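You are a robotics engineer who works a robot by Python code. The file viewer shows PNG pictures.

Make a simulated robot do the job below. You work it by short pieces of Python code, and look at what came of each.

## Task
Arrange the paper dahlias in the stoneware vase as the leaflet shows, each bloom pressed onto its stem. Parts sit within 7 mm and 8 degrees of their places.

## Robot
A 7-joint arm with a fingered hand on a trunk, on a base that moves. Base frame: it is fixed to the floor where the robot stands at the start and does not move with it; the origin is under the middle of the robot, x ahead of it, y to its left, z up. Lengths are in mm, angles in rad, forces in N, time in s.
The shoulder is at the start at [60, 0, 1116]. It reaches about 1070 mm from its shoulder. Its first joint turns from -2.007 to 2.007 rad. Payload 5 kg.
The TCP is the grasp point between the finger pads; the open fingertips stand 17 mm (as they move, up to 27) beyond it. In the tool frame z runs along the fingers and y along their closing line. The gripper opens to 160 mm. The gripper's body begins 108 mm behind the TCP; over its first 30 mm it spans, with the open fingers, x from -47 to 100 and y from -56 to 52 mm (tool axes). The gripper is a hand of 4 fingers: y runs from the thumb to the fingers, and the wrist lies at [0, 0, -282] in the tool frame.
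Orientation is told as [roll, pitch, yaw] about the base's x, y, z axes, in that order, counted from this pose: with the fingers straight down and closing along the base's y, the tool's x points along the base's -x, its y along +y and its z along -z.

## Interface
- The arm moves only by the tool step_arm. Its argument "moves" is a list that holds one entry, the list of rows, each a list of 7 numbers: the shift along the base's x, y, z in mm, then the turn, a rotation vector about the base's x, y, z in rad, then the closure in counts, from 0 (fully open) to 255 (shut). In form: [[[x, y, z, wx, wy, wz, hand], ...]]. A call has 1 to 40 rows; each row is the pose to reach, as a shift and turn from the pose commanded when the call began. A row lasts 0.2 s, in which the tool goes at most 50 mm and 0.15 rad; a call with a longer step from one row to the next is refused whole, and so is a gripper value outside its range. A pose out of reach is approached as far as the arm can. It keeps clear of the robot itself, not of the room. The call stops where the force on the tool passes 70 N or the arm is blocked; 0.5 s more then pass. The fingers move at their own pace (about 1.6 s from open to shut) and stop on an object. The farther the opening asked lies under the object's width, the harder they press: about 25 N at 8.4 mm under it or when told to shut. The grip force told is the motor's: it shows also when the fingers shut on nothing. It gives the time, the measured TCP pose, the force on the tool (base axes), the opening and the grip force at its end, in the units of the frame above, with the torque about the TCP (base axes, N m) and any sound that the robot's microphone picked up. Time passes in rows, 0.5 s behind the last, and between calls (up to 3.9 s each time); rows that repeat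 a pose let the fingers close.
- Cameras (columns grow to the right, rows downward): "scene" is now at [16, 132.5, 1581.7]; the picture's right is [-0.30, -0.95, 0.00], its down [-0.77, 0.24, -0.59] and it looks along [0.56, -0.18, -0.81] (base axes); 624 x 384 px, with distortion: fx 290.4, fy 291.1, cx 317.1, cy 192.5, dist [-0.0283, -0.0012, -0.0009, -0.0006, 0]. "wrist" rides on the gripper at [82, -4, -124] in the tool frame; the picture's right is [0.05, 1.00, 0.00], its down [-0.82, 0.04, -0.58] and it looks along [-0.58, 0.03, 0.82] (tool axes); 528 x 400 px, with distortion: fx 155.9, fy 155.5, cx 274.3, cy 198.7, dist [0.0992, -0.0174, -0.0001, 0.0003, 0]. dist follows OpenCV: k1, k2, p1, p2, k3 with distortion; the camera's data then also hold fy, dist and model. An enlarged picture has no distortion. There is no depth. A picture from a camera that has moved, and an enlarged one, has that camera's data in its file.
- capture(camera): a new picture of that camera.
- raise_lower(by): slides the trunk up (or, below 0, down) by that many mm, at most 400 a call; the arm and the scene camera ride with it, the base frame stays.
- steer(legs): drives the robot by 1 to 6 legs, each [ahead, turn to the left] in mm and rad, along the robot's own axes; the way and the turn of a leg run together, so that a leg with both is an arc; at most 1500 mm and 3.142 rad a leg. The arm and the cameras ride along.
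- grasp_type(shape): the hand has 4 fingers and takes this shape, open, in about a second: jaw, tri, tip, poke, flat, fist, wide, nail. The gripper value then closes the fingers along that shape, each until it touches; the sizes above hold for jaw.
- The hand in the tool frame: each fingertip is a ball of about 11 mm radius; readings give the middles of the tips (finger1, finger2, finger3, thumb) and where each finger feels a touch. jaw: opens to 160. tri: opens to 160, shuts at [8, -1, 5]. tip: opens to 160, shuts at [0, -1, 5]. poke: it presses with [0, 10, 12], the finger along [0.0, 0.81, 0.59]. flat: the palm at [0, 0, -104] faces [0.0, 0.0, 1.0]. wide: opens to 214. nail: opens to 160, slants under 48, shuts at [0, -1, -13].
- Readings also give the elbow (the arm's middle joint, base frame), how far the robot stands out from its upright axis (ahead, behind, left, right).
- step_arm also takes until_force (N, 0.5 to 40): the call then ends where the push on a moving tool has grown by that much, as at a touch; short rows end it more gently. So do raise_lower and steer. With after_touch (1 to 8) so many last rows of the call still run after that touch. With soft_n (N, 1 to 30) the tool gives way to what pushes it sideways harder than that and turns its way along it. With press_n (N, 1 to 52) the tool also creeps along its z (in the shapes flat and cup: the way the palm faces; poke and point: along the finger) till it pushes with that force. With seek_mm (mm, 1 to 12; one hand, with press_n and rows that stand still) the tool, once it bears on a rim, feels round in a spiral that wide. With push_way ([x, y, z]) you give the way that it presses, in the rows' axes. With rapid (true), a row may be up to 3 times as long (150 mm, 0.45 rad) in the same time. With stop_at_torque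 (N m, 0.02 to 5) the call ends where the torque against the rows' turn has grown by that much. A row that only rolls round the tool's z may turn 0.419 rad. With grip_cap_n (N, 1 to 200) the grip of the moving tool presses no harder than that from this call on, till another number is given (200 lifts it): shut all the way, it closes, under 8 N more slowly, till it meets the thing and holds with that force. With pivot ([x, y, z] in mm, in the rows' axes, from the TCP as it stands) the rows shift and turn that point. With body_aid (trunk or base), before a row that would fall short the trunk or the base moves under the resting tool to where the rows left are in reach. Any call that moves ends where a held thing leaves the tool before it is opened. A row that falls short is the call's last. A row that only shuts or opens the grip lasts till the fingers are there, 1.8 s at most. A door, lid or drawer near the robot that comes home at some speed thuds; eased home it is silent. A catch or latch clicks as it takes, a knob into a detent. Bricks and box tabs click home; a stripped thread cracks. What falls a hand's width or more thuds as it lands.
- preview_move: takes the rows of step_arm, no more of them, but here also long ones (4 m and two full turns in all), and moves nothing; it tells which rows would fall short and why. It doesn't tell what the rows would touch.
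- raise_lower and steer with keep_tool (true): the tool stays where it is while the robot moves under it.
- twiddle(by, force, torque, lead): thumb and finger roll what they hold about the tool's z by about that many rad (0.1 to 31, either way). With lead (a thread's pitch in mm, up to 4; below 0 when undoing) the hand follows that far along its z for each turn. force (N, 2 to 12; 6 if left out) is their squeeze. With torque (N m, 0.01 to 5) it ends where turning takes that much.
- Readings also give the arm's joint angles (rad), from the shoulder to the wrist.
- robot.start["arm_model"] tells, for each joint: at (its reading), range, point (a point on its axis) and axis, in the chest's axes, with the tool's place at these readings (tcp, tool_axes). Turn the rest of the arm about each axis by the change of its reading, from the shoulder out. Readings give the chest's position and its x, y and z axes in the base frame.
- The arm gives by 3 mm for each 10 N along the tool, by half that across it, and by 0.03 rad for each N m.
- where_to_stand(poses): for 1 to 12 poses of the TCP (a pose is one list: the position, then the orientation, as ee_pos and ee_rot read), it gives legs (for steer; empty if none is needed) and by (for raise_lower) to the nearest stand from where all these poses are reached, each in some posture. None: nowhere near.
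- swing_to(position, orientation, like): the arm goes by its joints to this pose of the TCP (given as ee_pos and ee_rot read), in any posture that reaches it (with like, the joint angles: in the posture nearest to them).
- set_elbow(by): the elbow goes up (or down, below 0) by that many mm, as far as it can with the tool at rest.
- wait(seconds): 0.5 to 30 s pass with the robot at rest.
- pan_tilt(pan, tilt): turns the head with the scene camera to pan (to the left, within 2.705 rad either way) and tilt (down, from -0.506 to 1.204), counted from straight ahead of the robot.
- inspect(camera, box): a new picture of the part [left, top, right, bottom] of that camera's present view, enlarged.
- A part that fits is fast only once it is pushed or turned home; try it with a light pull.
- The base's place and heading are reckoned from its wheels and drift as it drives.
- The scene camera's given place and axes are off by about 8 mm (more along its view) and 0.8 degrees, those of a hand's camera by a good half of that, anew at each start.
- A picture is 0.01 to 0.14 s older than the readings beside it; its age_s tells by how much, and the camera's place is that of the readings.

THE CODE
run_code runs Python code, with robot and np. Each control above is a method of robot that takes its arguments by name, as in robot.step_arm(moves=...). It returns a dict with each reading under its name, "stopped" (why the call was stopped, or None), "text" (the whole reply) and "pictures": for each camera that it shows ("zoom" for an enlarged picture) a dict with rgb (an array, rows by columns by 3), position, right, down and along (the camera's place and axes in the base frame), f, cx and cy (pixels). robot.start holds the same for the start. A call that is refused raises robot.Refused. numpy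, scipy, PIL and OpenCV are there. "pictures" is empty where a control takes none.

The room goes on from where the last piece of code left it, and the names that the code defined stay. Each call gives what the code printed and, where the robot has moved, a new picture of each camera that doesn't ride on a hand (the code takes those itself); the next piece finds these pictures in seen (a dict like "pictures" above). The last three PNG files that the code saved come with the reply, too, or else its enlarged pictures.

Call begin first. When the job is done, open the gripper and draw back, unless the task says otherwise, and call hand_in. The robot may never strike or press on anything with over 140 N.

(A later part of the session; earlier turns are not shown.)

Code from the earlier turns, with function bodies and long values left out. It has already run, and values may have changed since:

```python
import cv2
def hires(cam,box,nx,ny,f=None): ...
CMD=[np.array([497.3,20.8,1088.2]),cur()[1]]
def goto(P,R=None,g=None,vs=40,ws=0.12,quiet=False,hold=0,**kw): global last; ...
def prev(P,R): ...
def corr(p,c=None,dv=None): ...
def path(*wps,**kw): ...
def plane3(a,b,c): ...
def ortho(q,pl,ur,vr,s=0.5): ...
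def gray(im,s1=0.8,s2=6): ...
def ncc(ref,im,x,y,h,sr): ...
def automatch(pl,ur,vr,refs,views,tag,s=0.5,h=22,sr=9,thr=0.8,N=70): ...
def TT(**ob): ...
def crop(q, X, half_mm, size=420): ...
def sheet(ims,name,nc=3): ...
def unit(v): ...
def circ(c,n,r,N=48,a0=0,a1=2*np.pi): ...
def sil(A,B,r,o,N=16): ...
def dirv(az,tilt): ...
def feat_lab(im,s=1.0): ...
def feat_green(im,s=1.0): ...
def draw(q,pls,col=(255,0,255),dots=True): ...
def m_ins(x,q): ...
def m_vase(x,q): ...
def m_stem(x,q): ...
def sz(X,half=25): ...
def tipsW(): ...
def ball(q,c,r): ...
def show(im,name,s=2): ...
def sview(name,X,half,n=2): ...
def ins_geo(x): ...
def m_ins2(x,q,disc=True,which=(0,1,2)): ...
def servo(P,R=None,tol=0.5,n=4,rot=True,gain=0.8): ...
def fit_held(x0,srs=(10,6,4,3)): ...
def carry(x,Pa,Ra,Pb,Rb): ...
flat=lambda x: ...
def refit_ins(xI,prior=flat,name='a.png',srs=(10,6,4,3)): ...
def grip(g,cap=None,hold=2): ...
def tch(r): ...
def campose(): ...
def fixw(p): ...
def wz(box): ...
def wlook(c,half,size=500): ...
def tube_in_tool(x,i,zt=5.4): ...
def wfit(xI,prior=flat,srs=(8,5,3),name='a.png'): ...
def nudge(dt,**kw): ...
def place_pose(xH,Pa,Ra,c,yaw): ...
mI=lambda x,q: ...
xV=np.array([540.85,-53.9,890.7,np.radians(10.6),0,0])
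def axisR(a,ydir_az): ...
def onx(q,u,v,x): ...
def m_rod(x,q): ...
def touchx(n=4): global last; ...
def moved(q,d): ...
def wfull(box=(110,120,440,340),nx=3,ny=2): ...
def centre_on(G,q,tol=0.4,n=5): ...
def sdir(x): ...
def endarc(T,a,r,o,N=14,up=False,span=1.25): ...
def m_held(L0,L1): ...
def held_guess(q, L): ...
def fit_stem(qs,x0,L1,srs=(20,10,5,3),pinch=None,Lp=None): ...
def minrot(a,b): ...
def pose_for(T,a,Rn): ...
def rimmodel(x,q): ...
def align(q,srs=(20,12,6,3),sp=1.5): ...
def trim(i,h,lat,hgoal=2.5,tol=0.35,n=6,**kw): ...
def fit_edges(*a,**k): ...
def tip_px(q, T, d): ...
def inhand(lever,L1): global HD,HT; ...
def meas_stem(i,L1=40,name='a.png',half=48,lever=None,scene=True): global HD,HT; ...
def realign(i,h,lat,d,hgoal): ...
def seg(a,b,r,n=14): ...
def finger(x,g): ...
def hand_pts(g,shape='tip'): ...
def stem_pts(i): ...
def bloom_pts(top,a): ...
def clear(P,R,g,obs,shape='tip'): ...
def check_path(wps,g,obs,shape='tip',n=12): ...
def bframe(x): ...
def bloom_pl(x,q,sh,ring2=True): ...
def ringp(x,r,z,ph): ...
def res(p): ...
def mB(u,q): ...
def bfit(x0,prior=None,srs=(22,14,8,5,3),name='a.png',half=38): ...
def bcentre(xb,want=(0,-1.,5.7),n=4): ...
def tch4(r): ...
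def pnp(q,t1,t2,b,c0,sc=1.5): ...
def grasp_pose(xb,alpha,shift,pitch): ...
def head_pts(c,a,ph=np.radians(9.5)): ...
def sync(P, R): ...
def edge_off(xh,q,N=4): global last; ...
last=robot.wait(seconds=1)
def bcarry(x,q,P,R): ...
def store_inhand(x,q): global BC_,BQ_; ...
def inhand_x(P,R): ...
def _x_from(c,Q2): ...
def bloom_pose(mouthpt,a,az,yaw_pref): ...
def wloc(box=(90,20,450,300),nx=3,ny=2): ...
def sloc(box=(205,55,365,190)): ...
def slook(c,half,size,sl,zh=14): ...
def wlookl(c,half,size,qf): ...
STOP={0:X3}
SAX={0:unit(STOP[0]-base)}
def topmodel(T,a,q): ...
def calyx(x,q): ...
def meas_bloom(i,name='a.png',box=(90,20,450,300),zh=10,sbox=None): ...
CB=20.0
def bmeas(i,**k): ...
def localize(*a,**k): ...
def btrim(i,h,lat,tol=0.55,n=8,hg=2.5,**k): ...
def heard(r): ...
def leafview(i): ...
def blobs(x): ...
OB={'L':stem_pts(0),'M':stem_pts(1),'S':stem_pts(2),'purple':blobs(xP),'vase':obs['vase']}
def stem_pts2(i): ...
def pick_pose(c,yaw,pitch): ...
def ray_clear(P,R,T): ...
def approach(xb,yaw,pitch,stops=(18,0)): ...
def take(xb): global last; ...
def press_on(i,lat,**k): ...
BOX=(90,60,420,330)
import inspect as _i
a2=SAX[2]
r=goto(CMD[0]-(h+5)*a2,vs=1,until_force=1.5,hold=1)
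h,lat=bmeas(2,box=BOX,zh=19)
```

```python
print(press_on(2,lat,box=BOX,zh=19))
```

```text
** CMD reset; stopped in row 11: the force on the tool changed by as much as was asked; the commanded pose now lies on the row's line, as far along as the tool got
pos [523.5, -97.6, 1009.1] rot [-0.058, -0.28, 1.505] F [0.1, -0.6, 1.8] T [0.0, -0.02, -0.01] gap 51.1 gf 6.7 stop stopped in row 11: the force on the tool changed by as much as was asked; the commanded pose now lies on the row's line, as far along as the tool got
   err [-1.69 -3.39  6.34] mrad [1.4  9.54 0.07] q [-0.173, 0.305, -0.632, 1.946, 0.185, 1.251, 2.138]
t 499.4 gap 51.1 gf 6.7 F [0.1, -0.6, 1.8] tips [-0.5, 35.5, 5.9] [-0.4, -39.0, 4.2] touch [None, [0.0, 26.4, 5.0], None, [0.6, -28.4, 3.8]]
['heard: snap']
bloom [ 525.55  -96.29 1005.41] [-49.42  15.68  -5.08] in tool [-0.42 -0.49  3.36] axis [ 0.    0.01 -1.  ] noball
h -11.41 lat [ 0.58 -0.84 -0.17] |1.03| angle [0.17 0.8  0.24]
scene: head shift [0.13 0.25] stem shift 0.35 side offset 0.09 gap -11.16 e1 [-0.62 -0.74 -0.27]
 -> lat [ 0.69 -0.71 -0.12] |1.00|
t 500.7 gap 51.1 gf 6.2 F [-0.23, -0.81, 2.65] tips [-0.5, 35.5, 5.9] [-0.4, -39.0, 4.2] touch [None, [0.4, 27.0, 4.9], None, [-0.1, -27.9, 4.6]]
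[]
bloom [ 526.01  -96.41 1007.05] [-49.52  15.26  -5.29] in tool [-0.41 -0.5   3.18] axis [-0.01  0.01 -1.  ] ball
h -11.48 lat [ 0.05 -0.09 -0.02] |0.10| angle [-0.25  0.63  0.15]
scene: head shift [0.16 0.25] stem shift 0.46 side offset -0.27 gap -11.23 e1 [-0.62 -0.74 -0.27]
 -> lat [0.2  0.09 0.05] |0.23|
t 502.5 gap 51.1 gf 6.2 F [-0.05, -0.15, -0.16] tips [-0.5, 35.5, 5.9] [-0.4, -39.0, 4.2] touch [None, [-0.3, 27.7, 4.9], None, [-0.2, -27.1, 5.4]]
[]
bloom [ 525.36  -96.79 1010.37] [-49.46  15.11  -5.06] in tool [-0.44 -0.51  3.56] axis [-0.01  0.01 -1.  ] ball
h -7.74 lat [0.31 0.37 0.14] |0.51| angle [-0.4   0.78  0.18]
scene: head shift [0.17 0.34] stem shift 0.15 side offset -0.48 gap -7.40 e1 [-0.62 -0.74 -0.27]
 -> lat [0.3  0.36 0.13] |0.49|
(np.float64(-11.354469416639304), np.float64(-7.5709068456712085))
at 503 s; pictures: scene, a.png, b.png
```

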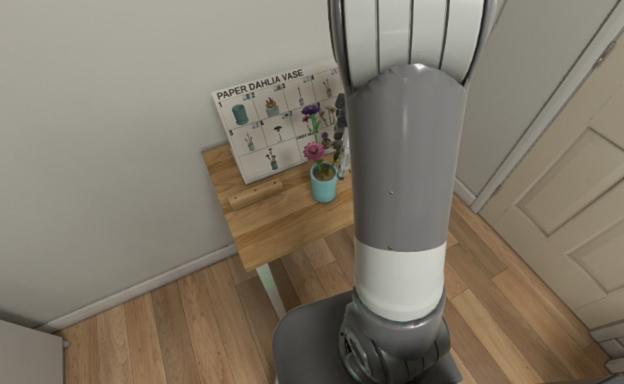

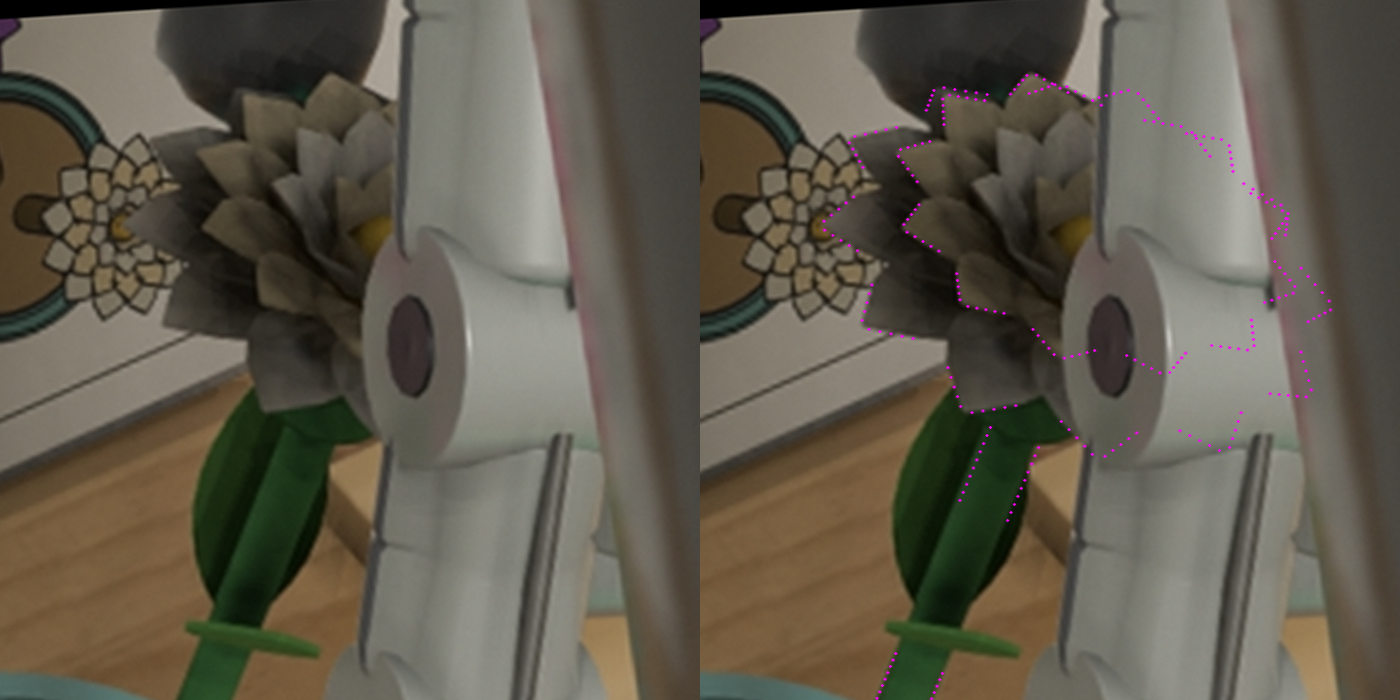

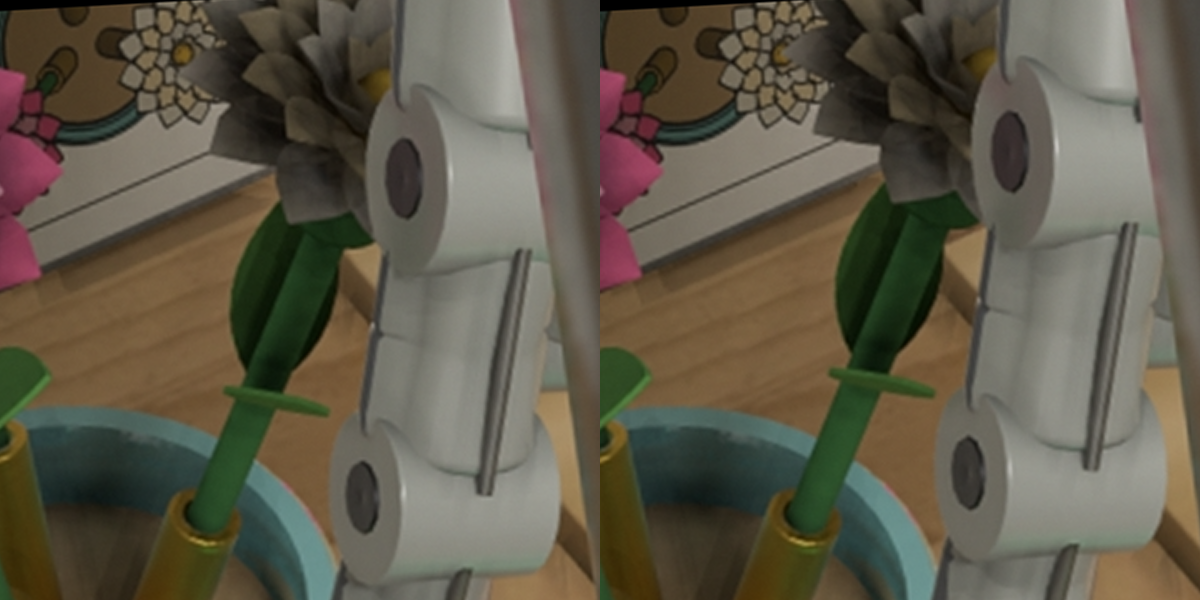

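```python
r=goto(CMD[0]-5.5*a2,vs=1,hold=2);tch(r);print(heard(r))
h,lat=bmeas(2,box=BOX,zh=19)
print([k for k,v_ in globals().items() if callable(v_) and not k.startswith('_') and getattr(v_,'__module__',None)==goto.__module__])
```

```text
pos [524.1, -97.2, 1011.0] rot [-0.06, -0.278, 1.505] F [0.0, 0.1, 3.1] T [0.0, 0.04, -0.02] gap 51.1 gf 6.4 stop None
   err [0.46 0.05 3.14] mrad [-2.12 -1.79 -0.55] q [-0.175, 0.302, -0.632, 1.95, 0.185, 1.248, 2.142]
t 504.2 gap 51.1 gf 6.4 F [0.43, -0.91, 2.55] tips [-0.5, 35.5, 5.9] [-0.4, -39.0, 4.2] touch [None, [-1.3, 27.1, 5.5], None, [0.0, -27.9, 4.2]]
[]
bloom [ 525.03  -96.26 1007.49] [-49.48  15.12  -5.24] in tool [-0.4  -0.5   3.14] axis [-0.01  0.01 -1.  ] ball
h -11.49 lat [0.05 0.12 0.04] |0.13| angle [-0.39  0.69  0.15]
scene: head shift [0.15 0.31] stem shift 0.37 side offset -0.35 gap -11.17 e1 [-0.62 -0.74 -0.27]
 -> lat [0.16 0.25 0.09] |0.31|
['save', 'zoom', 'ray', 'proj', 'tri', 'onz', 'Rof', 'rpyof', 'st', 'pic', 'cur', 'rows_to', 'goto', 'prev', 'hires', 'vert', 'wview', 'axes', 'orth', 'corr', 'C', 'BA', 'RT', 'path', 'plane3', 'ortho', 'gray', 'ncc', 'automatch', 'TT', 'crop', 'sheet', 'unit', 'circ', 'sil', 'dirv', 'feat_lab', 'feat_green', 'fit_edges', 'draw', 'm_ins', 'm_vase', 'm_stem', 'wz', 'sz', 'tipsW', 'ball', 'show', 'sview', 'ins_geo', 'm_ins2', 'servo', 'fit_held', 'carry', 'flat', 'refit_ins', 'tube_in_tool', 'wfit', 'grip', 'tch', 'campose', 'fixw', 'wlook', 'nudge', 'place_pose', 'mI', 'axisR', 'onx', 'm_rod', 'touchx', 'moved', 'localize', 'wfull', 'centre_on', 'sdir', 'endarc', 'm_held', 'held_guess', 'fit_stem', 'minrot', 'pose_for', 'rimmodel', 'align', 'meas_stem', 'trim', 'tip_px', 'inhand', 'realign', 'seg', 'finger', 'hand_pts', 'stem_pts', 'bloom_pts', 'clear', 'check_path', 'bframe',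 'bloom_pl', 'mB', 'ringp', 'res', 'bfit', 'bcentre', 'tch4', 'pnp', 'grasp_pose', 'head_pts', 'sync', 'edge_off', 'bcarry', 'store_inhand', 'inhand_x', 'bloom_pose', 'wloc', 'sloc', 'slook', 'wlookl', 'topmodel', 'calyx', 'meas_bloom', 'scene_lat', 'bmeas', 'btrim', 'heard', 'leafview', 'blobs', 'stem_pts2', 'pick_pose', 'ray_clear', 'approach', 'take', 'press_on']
at 504 s; pictures: scene, a.png
```

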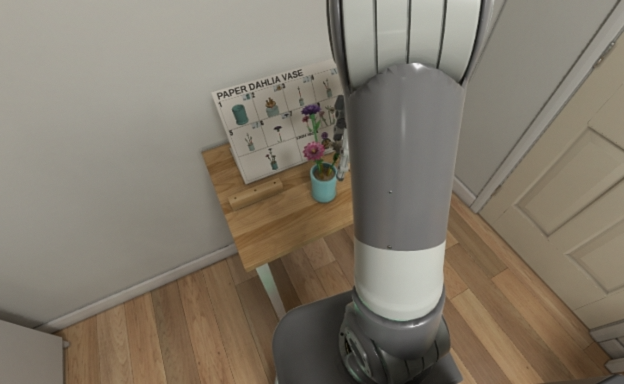

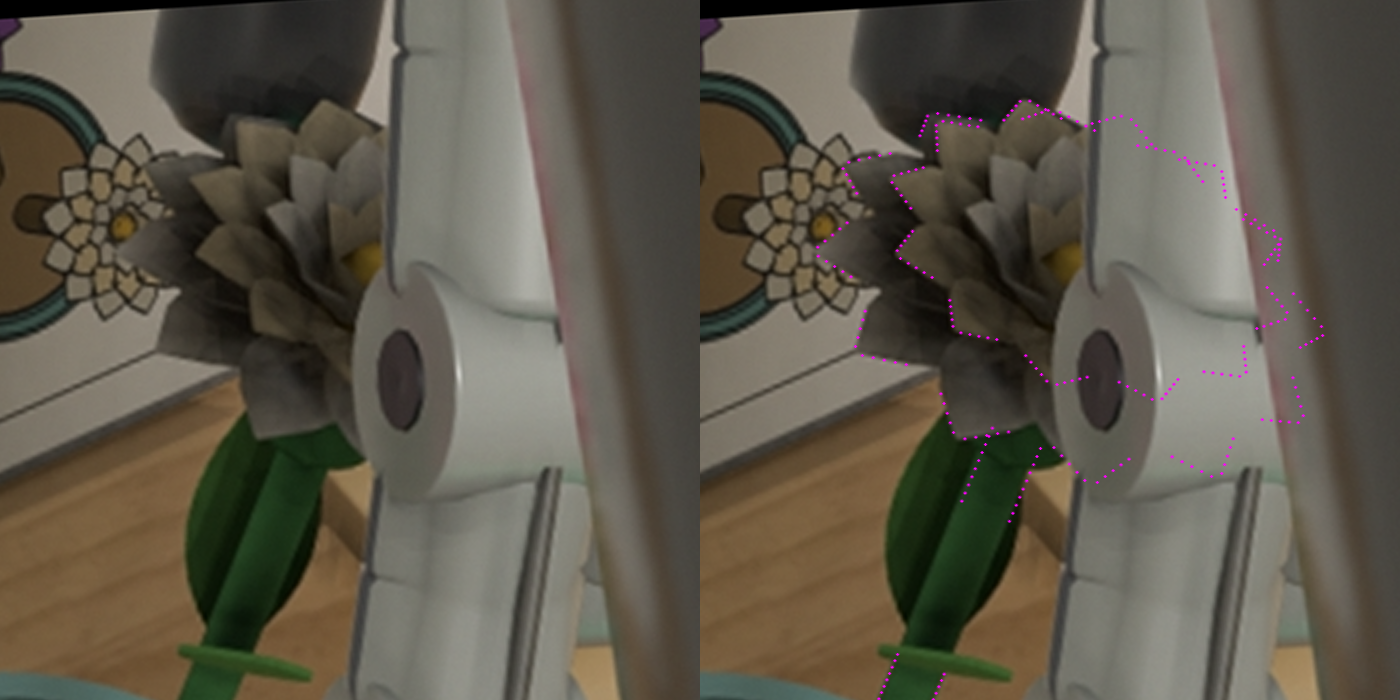

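```python
r=goto(CMD[0]+0.8*a2,g=145,hold=2);tch(r);print(heard(r))
r=goto(CMD[0]+45*a2,vs=8,until_force=3);tch(r);print(heard(r))
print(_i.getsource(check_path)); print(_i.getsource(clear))
print(type(OB), (OB.keys() if isinstance(OB,dict) else len(OB)))
s=sz(np.array([550,-60,980.]),60);show(s,'a.png',1)
```

```text
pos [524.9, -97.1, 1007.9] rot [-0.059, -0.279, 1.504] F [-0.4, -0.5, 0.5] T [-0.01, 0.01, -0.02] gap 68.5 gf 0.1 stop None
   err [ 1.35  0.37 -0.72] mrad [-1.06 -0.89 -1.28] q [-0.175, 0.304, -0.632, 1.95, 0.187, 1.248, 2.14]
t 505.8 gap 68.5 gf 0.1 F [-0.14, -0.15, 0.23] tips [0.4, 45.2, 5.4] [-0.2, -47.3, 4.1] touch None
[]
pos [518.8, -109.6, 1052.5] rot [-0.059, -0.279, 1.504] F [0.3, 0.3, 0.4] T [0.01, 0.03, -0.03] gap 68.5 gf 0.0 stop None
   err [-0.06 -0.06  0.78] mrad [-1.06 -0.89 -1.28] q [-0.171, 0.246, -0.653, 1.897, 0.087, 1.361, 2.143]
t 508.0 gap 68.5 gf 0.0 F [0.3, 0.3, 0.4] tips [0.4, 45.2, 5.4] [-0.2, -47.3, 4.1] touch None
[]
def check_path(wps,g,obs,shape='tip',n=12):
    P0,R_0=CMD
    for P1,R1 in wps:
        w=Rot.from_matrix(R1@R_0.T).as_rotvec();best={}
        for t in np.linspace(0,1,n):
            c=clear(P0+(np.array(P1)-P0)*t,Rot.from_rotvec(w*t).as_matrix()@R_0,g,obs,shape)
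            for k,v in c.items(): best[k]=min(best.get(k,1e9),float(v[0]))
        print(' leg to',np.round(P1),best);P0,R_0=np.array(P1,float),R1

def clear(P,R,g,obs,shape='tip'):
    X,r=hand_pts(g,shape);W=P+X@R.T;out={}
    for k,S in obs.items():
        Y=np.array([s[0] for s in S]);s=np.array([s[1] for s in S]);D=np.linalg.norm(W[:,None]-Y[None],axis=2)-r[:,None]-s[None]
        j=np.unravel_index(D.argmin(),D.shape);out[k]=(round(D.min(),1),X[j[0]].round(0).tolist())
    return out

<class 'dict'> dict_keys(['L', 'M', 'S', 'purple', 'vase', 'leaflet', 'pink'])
at 508 s; pictures: scene, a.png
```

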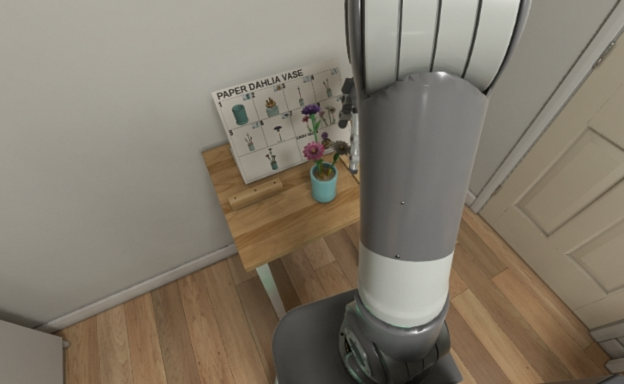

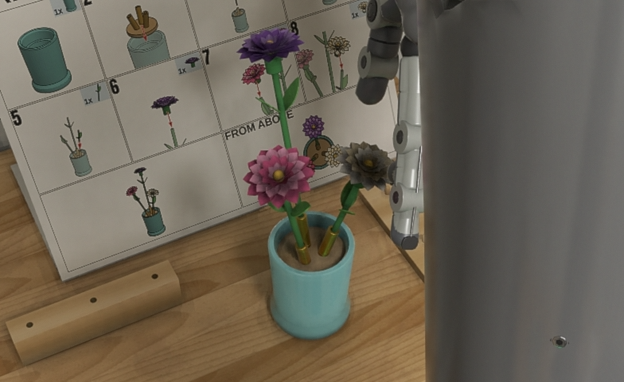

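```python
c=STOP[2]+a2*(CB-11.5)
OB['white']=head_pts(c,a2)
Rr=CMD[1]
W1=CMD[0]+40*a2+np.array([0,-15,0.]); W2=np.array([480,-220,1130.]); W3=np.array([430,-280,1150.])
check_path([(W1,Rr),(W2,Rr),(W3,Rr)],68,OB)
for W in (W1,W2,W3): print(prev(W,Rr))
```

```text
leg to [ 515. -135. 1090.] {'L': 42.3, 'M': 61.7, 'S': 51.8, 'purple': 42.4, 'vase': 133.2, 'leaflet': 221.1, 'pink': 55.7, 'white': 29.0}
 leg to [ 480. -220. 1130.] {'L': 74.2, 'M': 103.4, 'S': 90.7, 'purple': 66.5, 'vase': 175.8, 'leaflet': 247.3, 'pink': 85.9, 'white': 71.0}
 leg to [ 430. -280. 1150.] {'L': 173.8, 'M': 197.7, 'S': 167.5, 'purple': 163.2, 'vase': 244.9, 'leaflet': 308.6, 'pink': 182.1, 'white': 147.2}
every row is in reach
fingertips at the last pose, as now bent (base frame): [[388.0, -157.0, 1089.0], [472.0, -129.0, 1082.0], [393.0, -100.0, 1106.0], [563.0, -138.0, 1089.0]]
every row is in reach
fingertips at the last pose, as now bent (base frame): [[354.0, -242.0, 1129.0], [437.0, -214.0, 1122.0], [358.0, -185.0, 1146.0], [528.0, -222.0, 1129.0]]
every row is in reach
fingertips at the last pose, as now bent (base frame): [[304.0, -302.0, 1149.0], [387.0, -274.0, 1142.0], [308.0, -245.0, 1166.0], [478.0, -282.0, 1149.0]]
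at 508 s; pictures: scene
```

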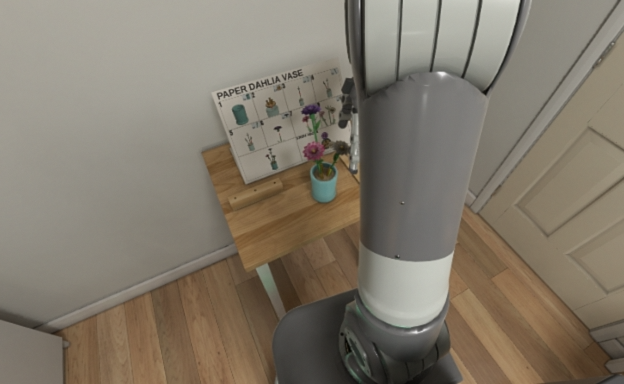

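```python
r=goto(W1,Rr,vs=12,until_force=4,hold=1);print(heard(r))
w1=wz((130,40,420,300));show(w1,'c.png',1)
r=goto(W2,Rr,vs=20,hold=1);print(heard(r))
r=goto(W3,Rr,vs=20,hold=1);print(heard(r))
r=goto(W3,Rr,g=0,hold=3);print(heard(r))
s=sz(np.array([560,-54,1000.]),52);show(s,'a.png',2)
s2=sz(np.array([600,-54,880.]),120);show(s2,'b.png',2)
```

```text
pos [516.6, -135.6, 1090.5] rot [-0.059, -0.279, 1.504] F [-0.6, 0.5, 0.2] T [-0.03, -0.02, -0.02] gap 68.5 gf 0.1 stop None
   err [ 1.91 -0.32  0.48] mrad [-1.06 -0.89 -1.28] q [-0.133, 0.229, -0.672, 1.815, 0.007, 1.491, 2.091]
[]
pos [480.5, -220.3, 1130.8] rot [-0.059, -0.279, 1.504] F [0.1, 0.8, 0.8] T [0.01, -0.01, -0.01] gap 68.6 gf 0.0 stop None
   err [ 0.5 -0.3  0.8] mrad [-1.06 -0.89 -1.28] q [0.023, 0.243, -0.724, 1.702, -0.094, 1.689, 1.859]
[]
pos [430.3, -276.9, 1152.1] rot [-0.059, -0.279, 1.504] F [0.1, 0.2, -0.9] T [0.01, -0.01, -0.02] gap 68.6 gf 0.0 stop None
   err [0.3 3.1 2.1] mrad [-1.06 -0.89 -1.28] q [0.141, 0.234, -0.766, 1.662, -0.173, 1.803, 1.679]
[]
pos [430.5, -277.0, 1152.0] rot [-0.059, -0.279, 1.504] F [-0.2, 0.9, -0.4] T [-0.01, 0.0, 0.0] gap 160.4 gf 0.1 stop None
   err [0.5 3.  2. ] mrad [-1.06 -0.89 -1.28] q [0.141, 0.234, -0.766, 1.662, -0.173, 1.803, 1.679]
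[]
at 515 s; pictures: scene, c.png, a.png, b.png
```

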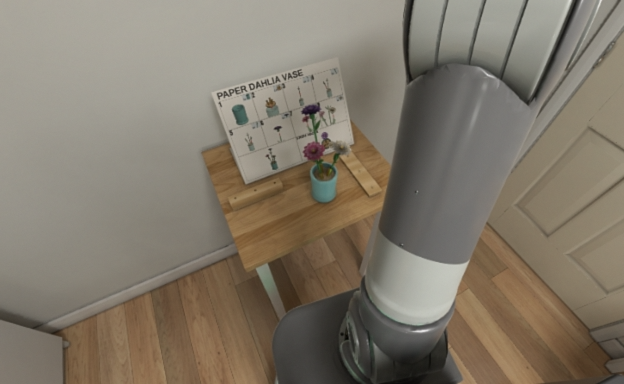

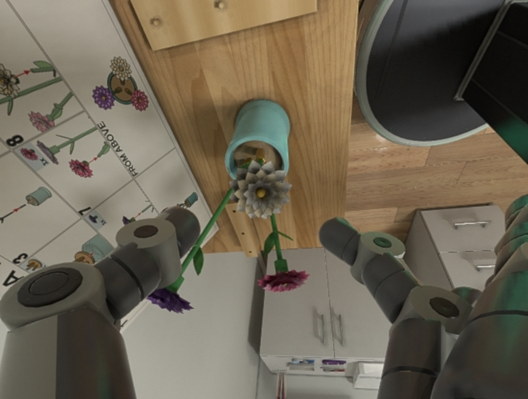

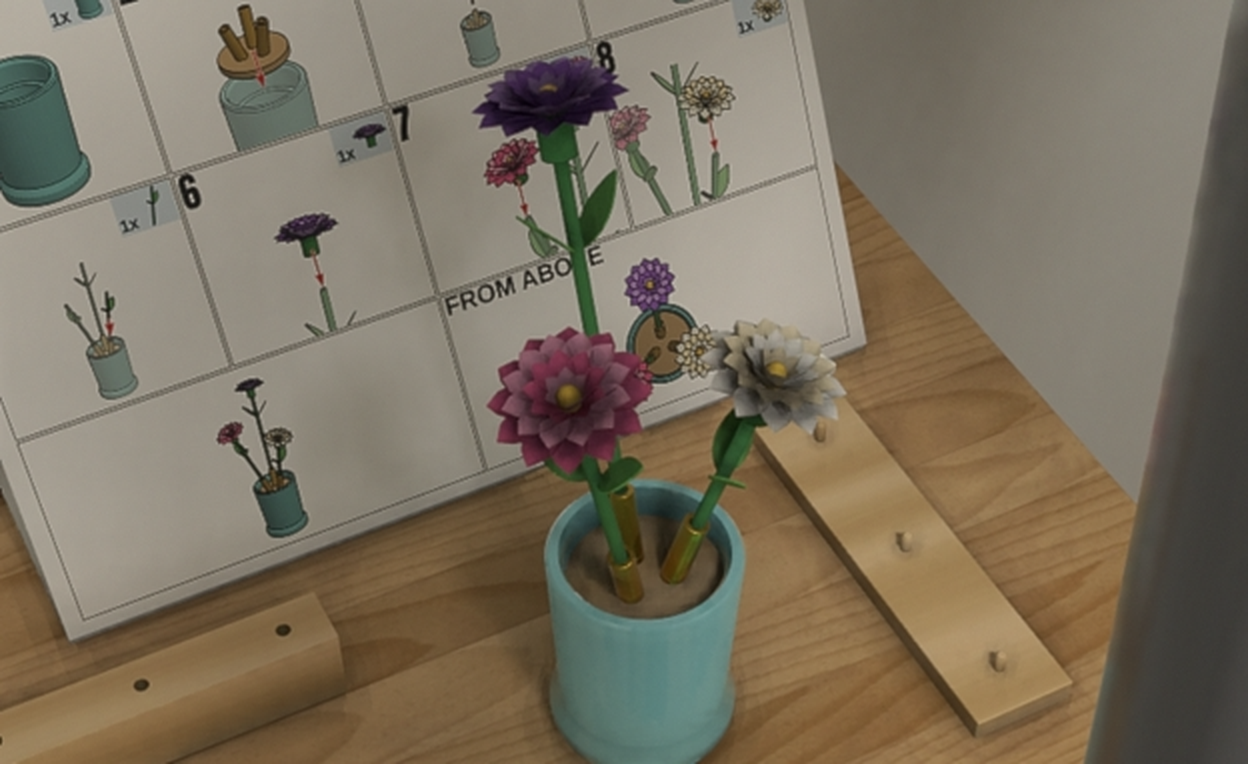

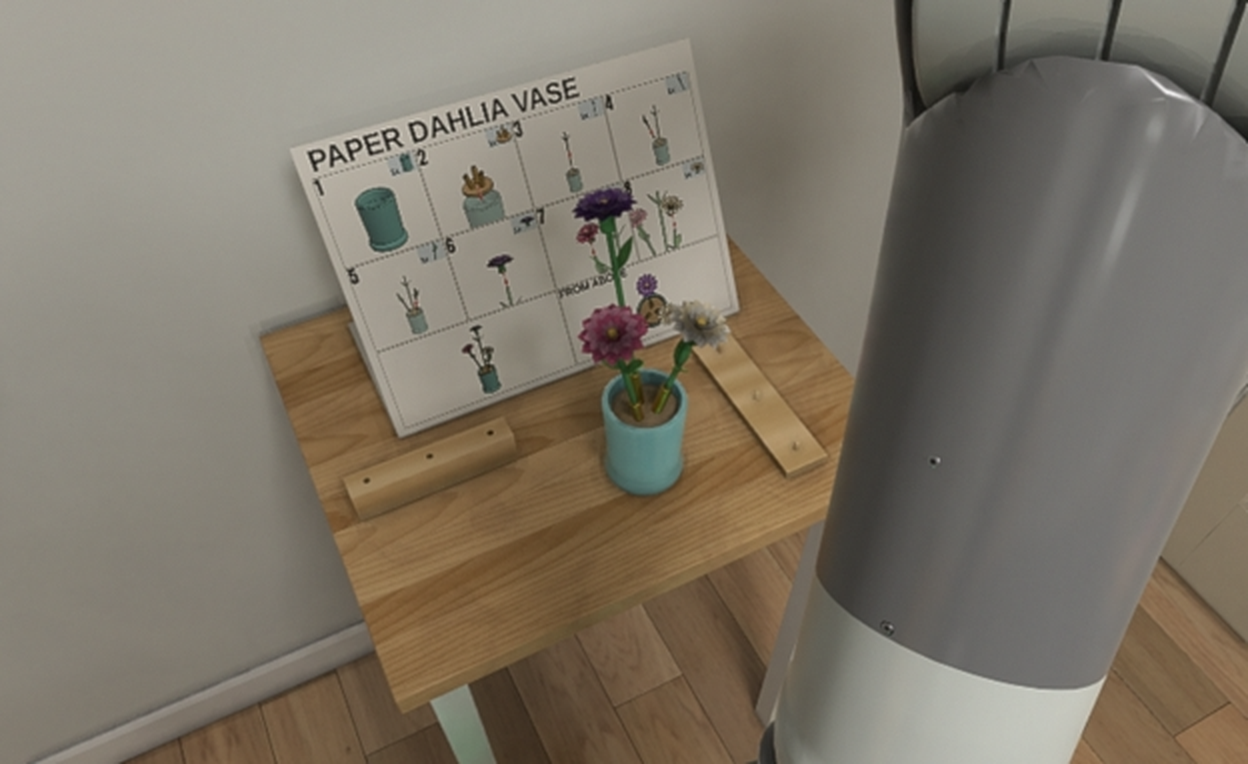

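```python
r=robot.wait(seconds=5);print(heard(r))
sl=sloc()
ims=[]
for i in range(3):
    a=SAX[i];c=STOP[i]+a*(CB-12)
    s=slook(c-15*a,55,500,sl,26)
    pl=[circ(c-a*1.0,a,28.2,60),circ(c-a*CB,a,7,24)]
    ims.append(draw(s,pl))
    m,ax=ins_geo(xV)[0][i]
    print(i,c,'tilt vs tube %.1f deg'%np.degrees(np.arccos(a@ax)),'off tube axis %.1f mm'%np.linalg.norm(np.cross(c-m,ax)))
sheet(ims,'a.png',3)
```

```text
[]
0 [ 607.12  -40.37 1082.34] tilt vs tube 1.4 deg off tube axis 4.4 mm
1 [ 501.48  -11.76 1043.95] tilt vs tube 2.1 deg off tube axis 5.2 mm
2 [ 524.9   -96.4  1005.31] tilt vs tube 1.7 deg off tube axis 3.0 mm
at 520 s; pictures: scene, a.png
```

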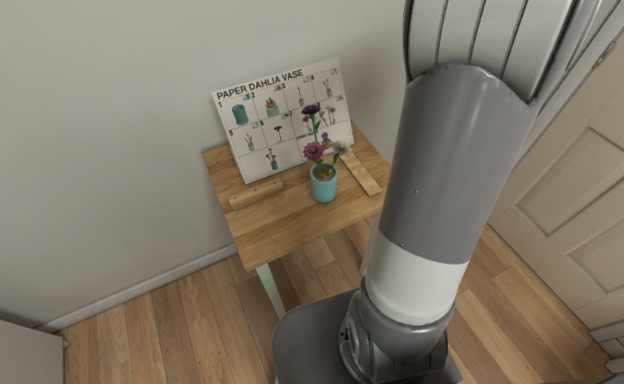

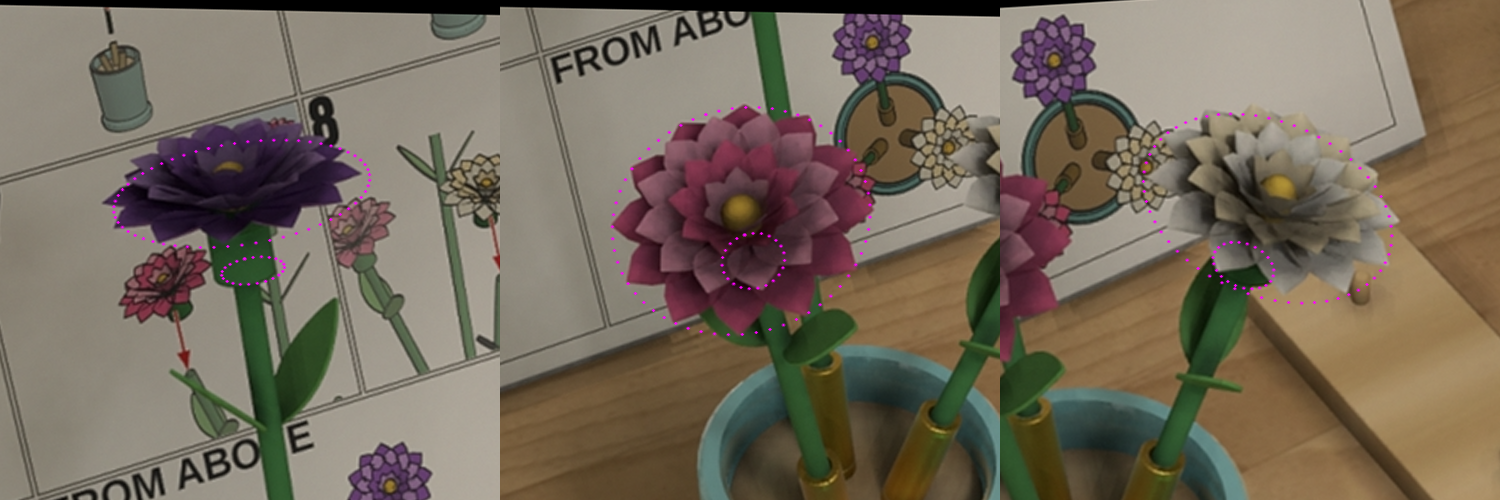

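```python
q=corr(hires('scene',[190,50,400,280],2,2))
pl=(np.array([0,0,802.]),np.array([0,-1,0.]),np.array([-1,0,0.]))
im=ortho(q,pl,(-300,330),(-850,-330),1.0)
p0=corr(dict(robot.start['pictures']['scene'],cam='scene')) if 'cam' not in robot.start['pictures']['scene'] else corr(robot.start['pictures']['scene'])
im0=ortho(p0,pl,(-300,330),(-850,-330),1.0)
for I in (im,im0):
    o=np.array([54+300,850-540.5]); 
    dirn=np.array([-np.sin(xV[3]),-np.cos(xV[3])]); per=np.array([dirn[1],-dirn[0]])
    cv2.line(I,tuple((o).astype(int)),tuple((o+dirn*120).astype(int)),(255,0,255),1)
    for k in (110,-140):
        cv2.line(I,tuple((o+dirn*k-per*250).astype(int)),tuple((o+dirn*k+per*250).astype(int)),(255,0,255),1)
from PIL import Image
Image.fromarray(np.hstack([im0,im])).save('a.png')
```

```text
at 520 s; pictures: a.png
```

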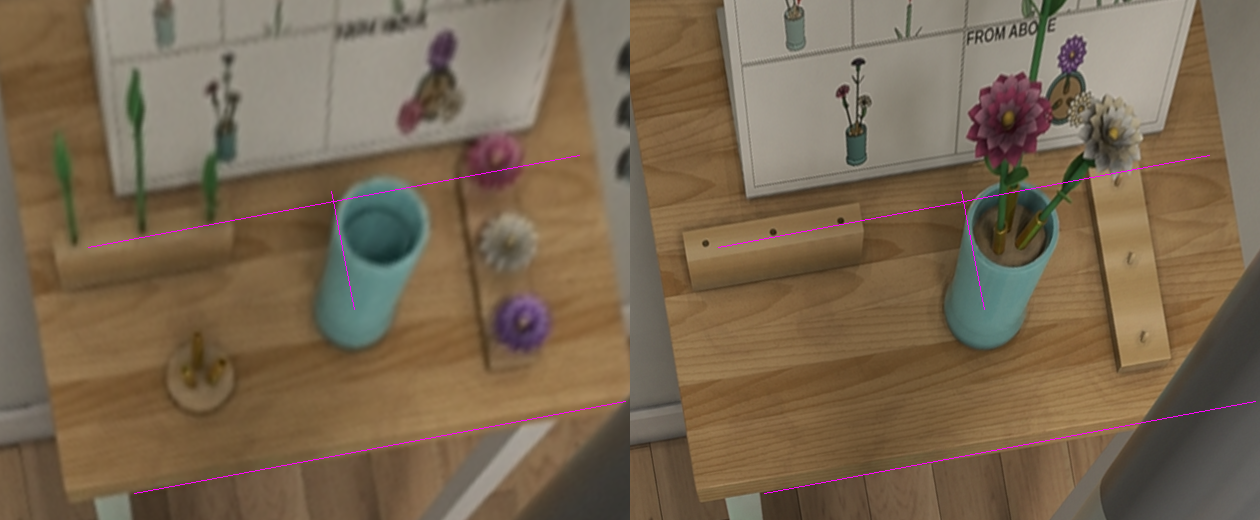

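Request:
hand_in()

```text
Handed in.
```

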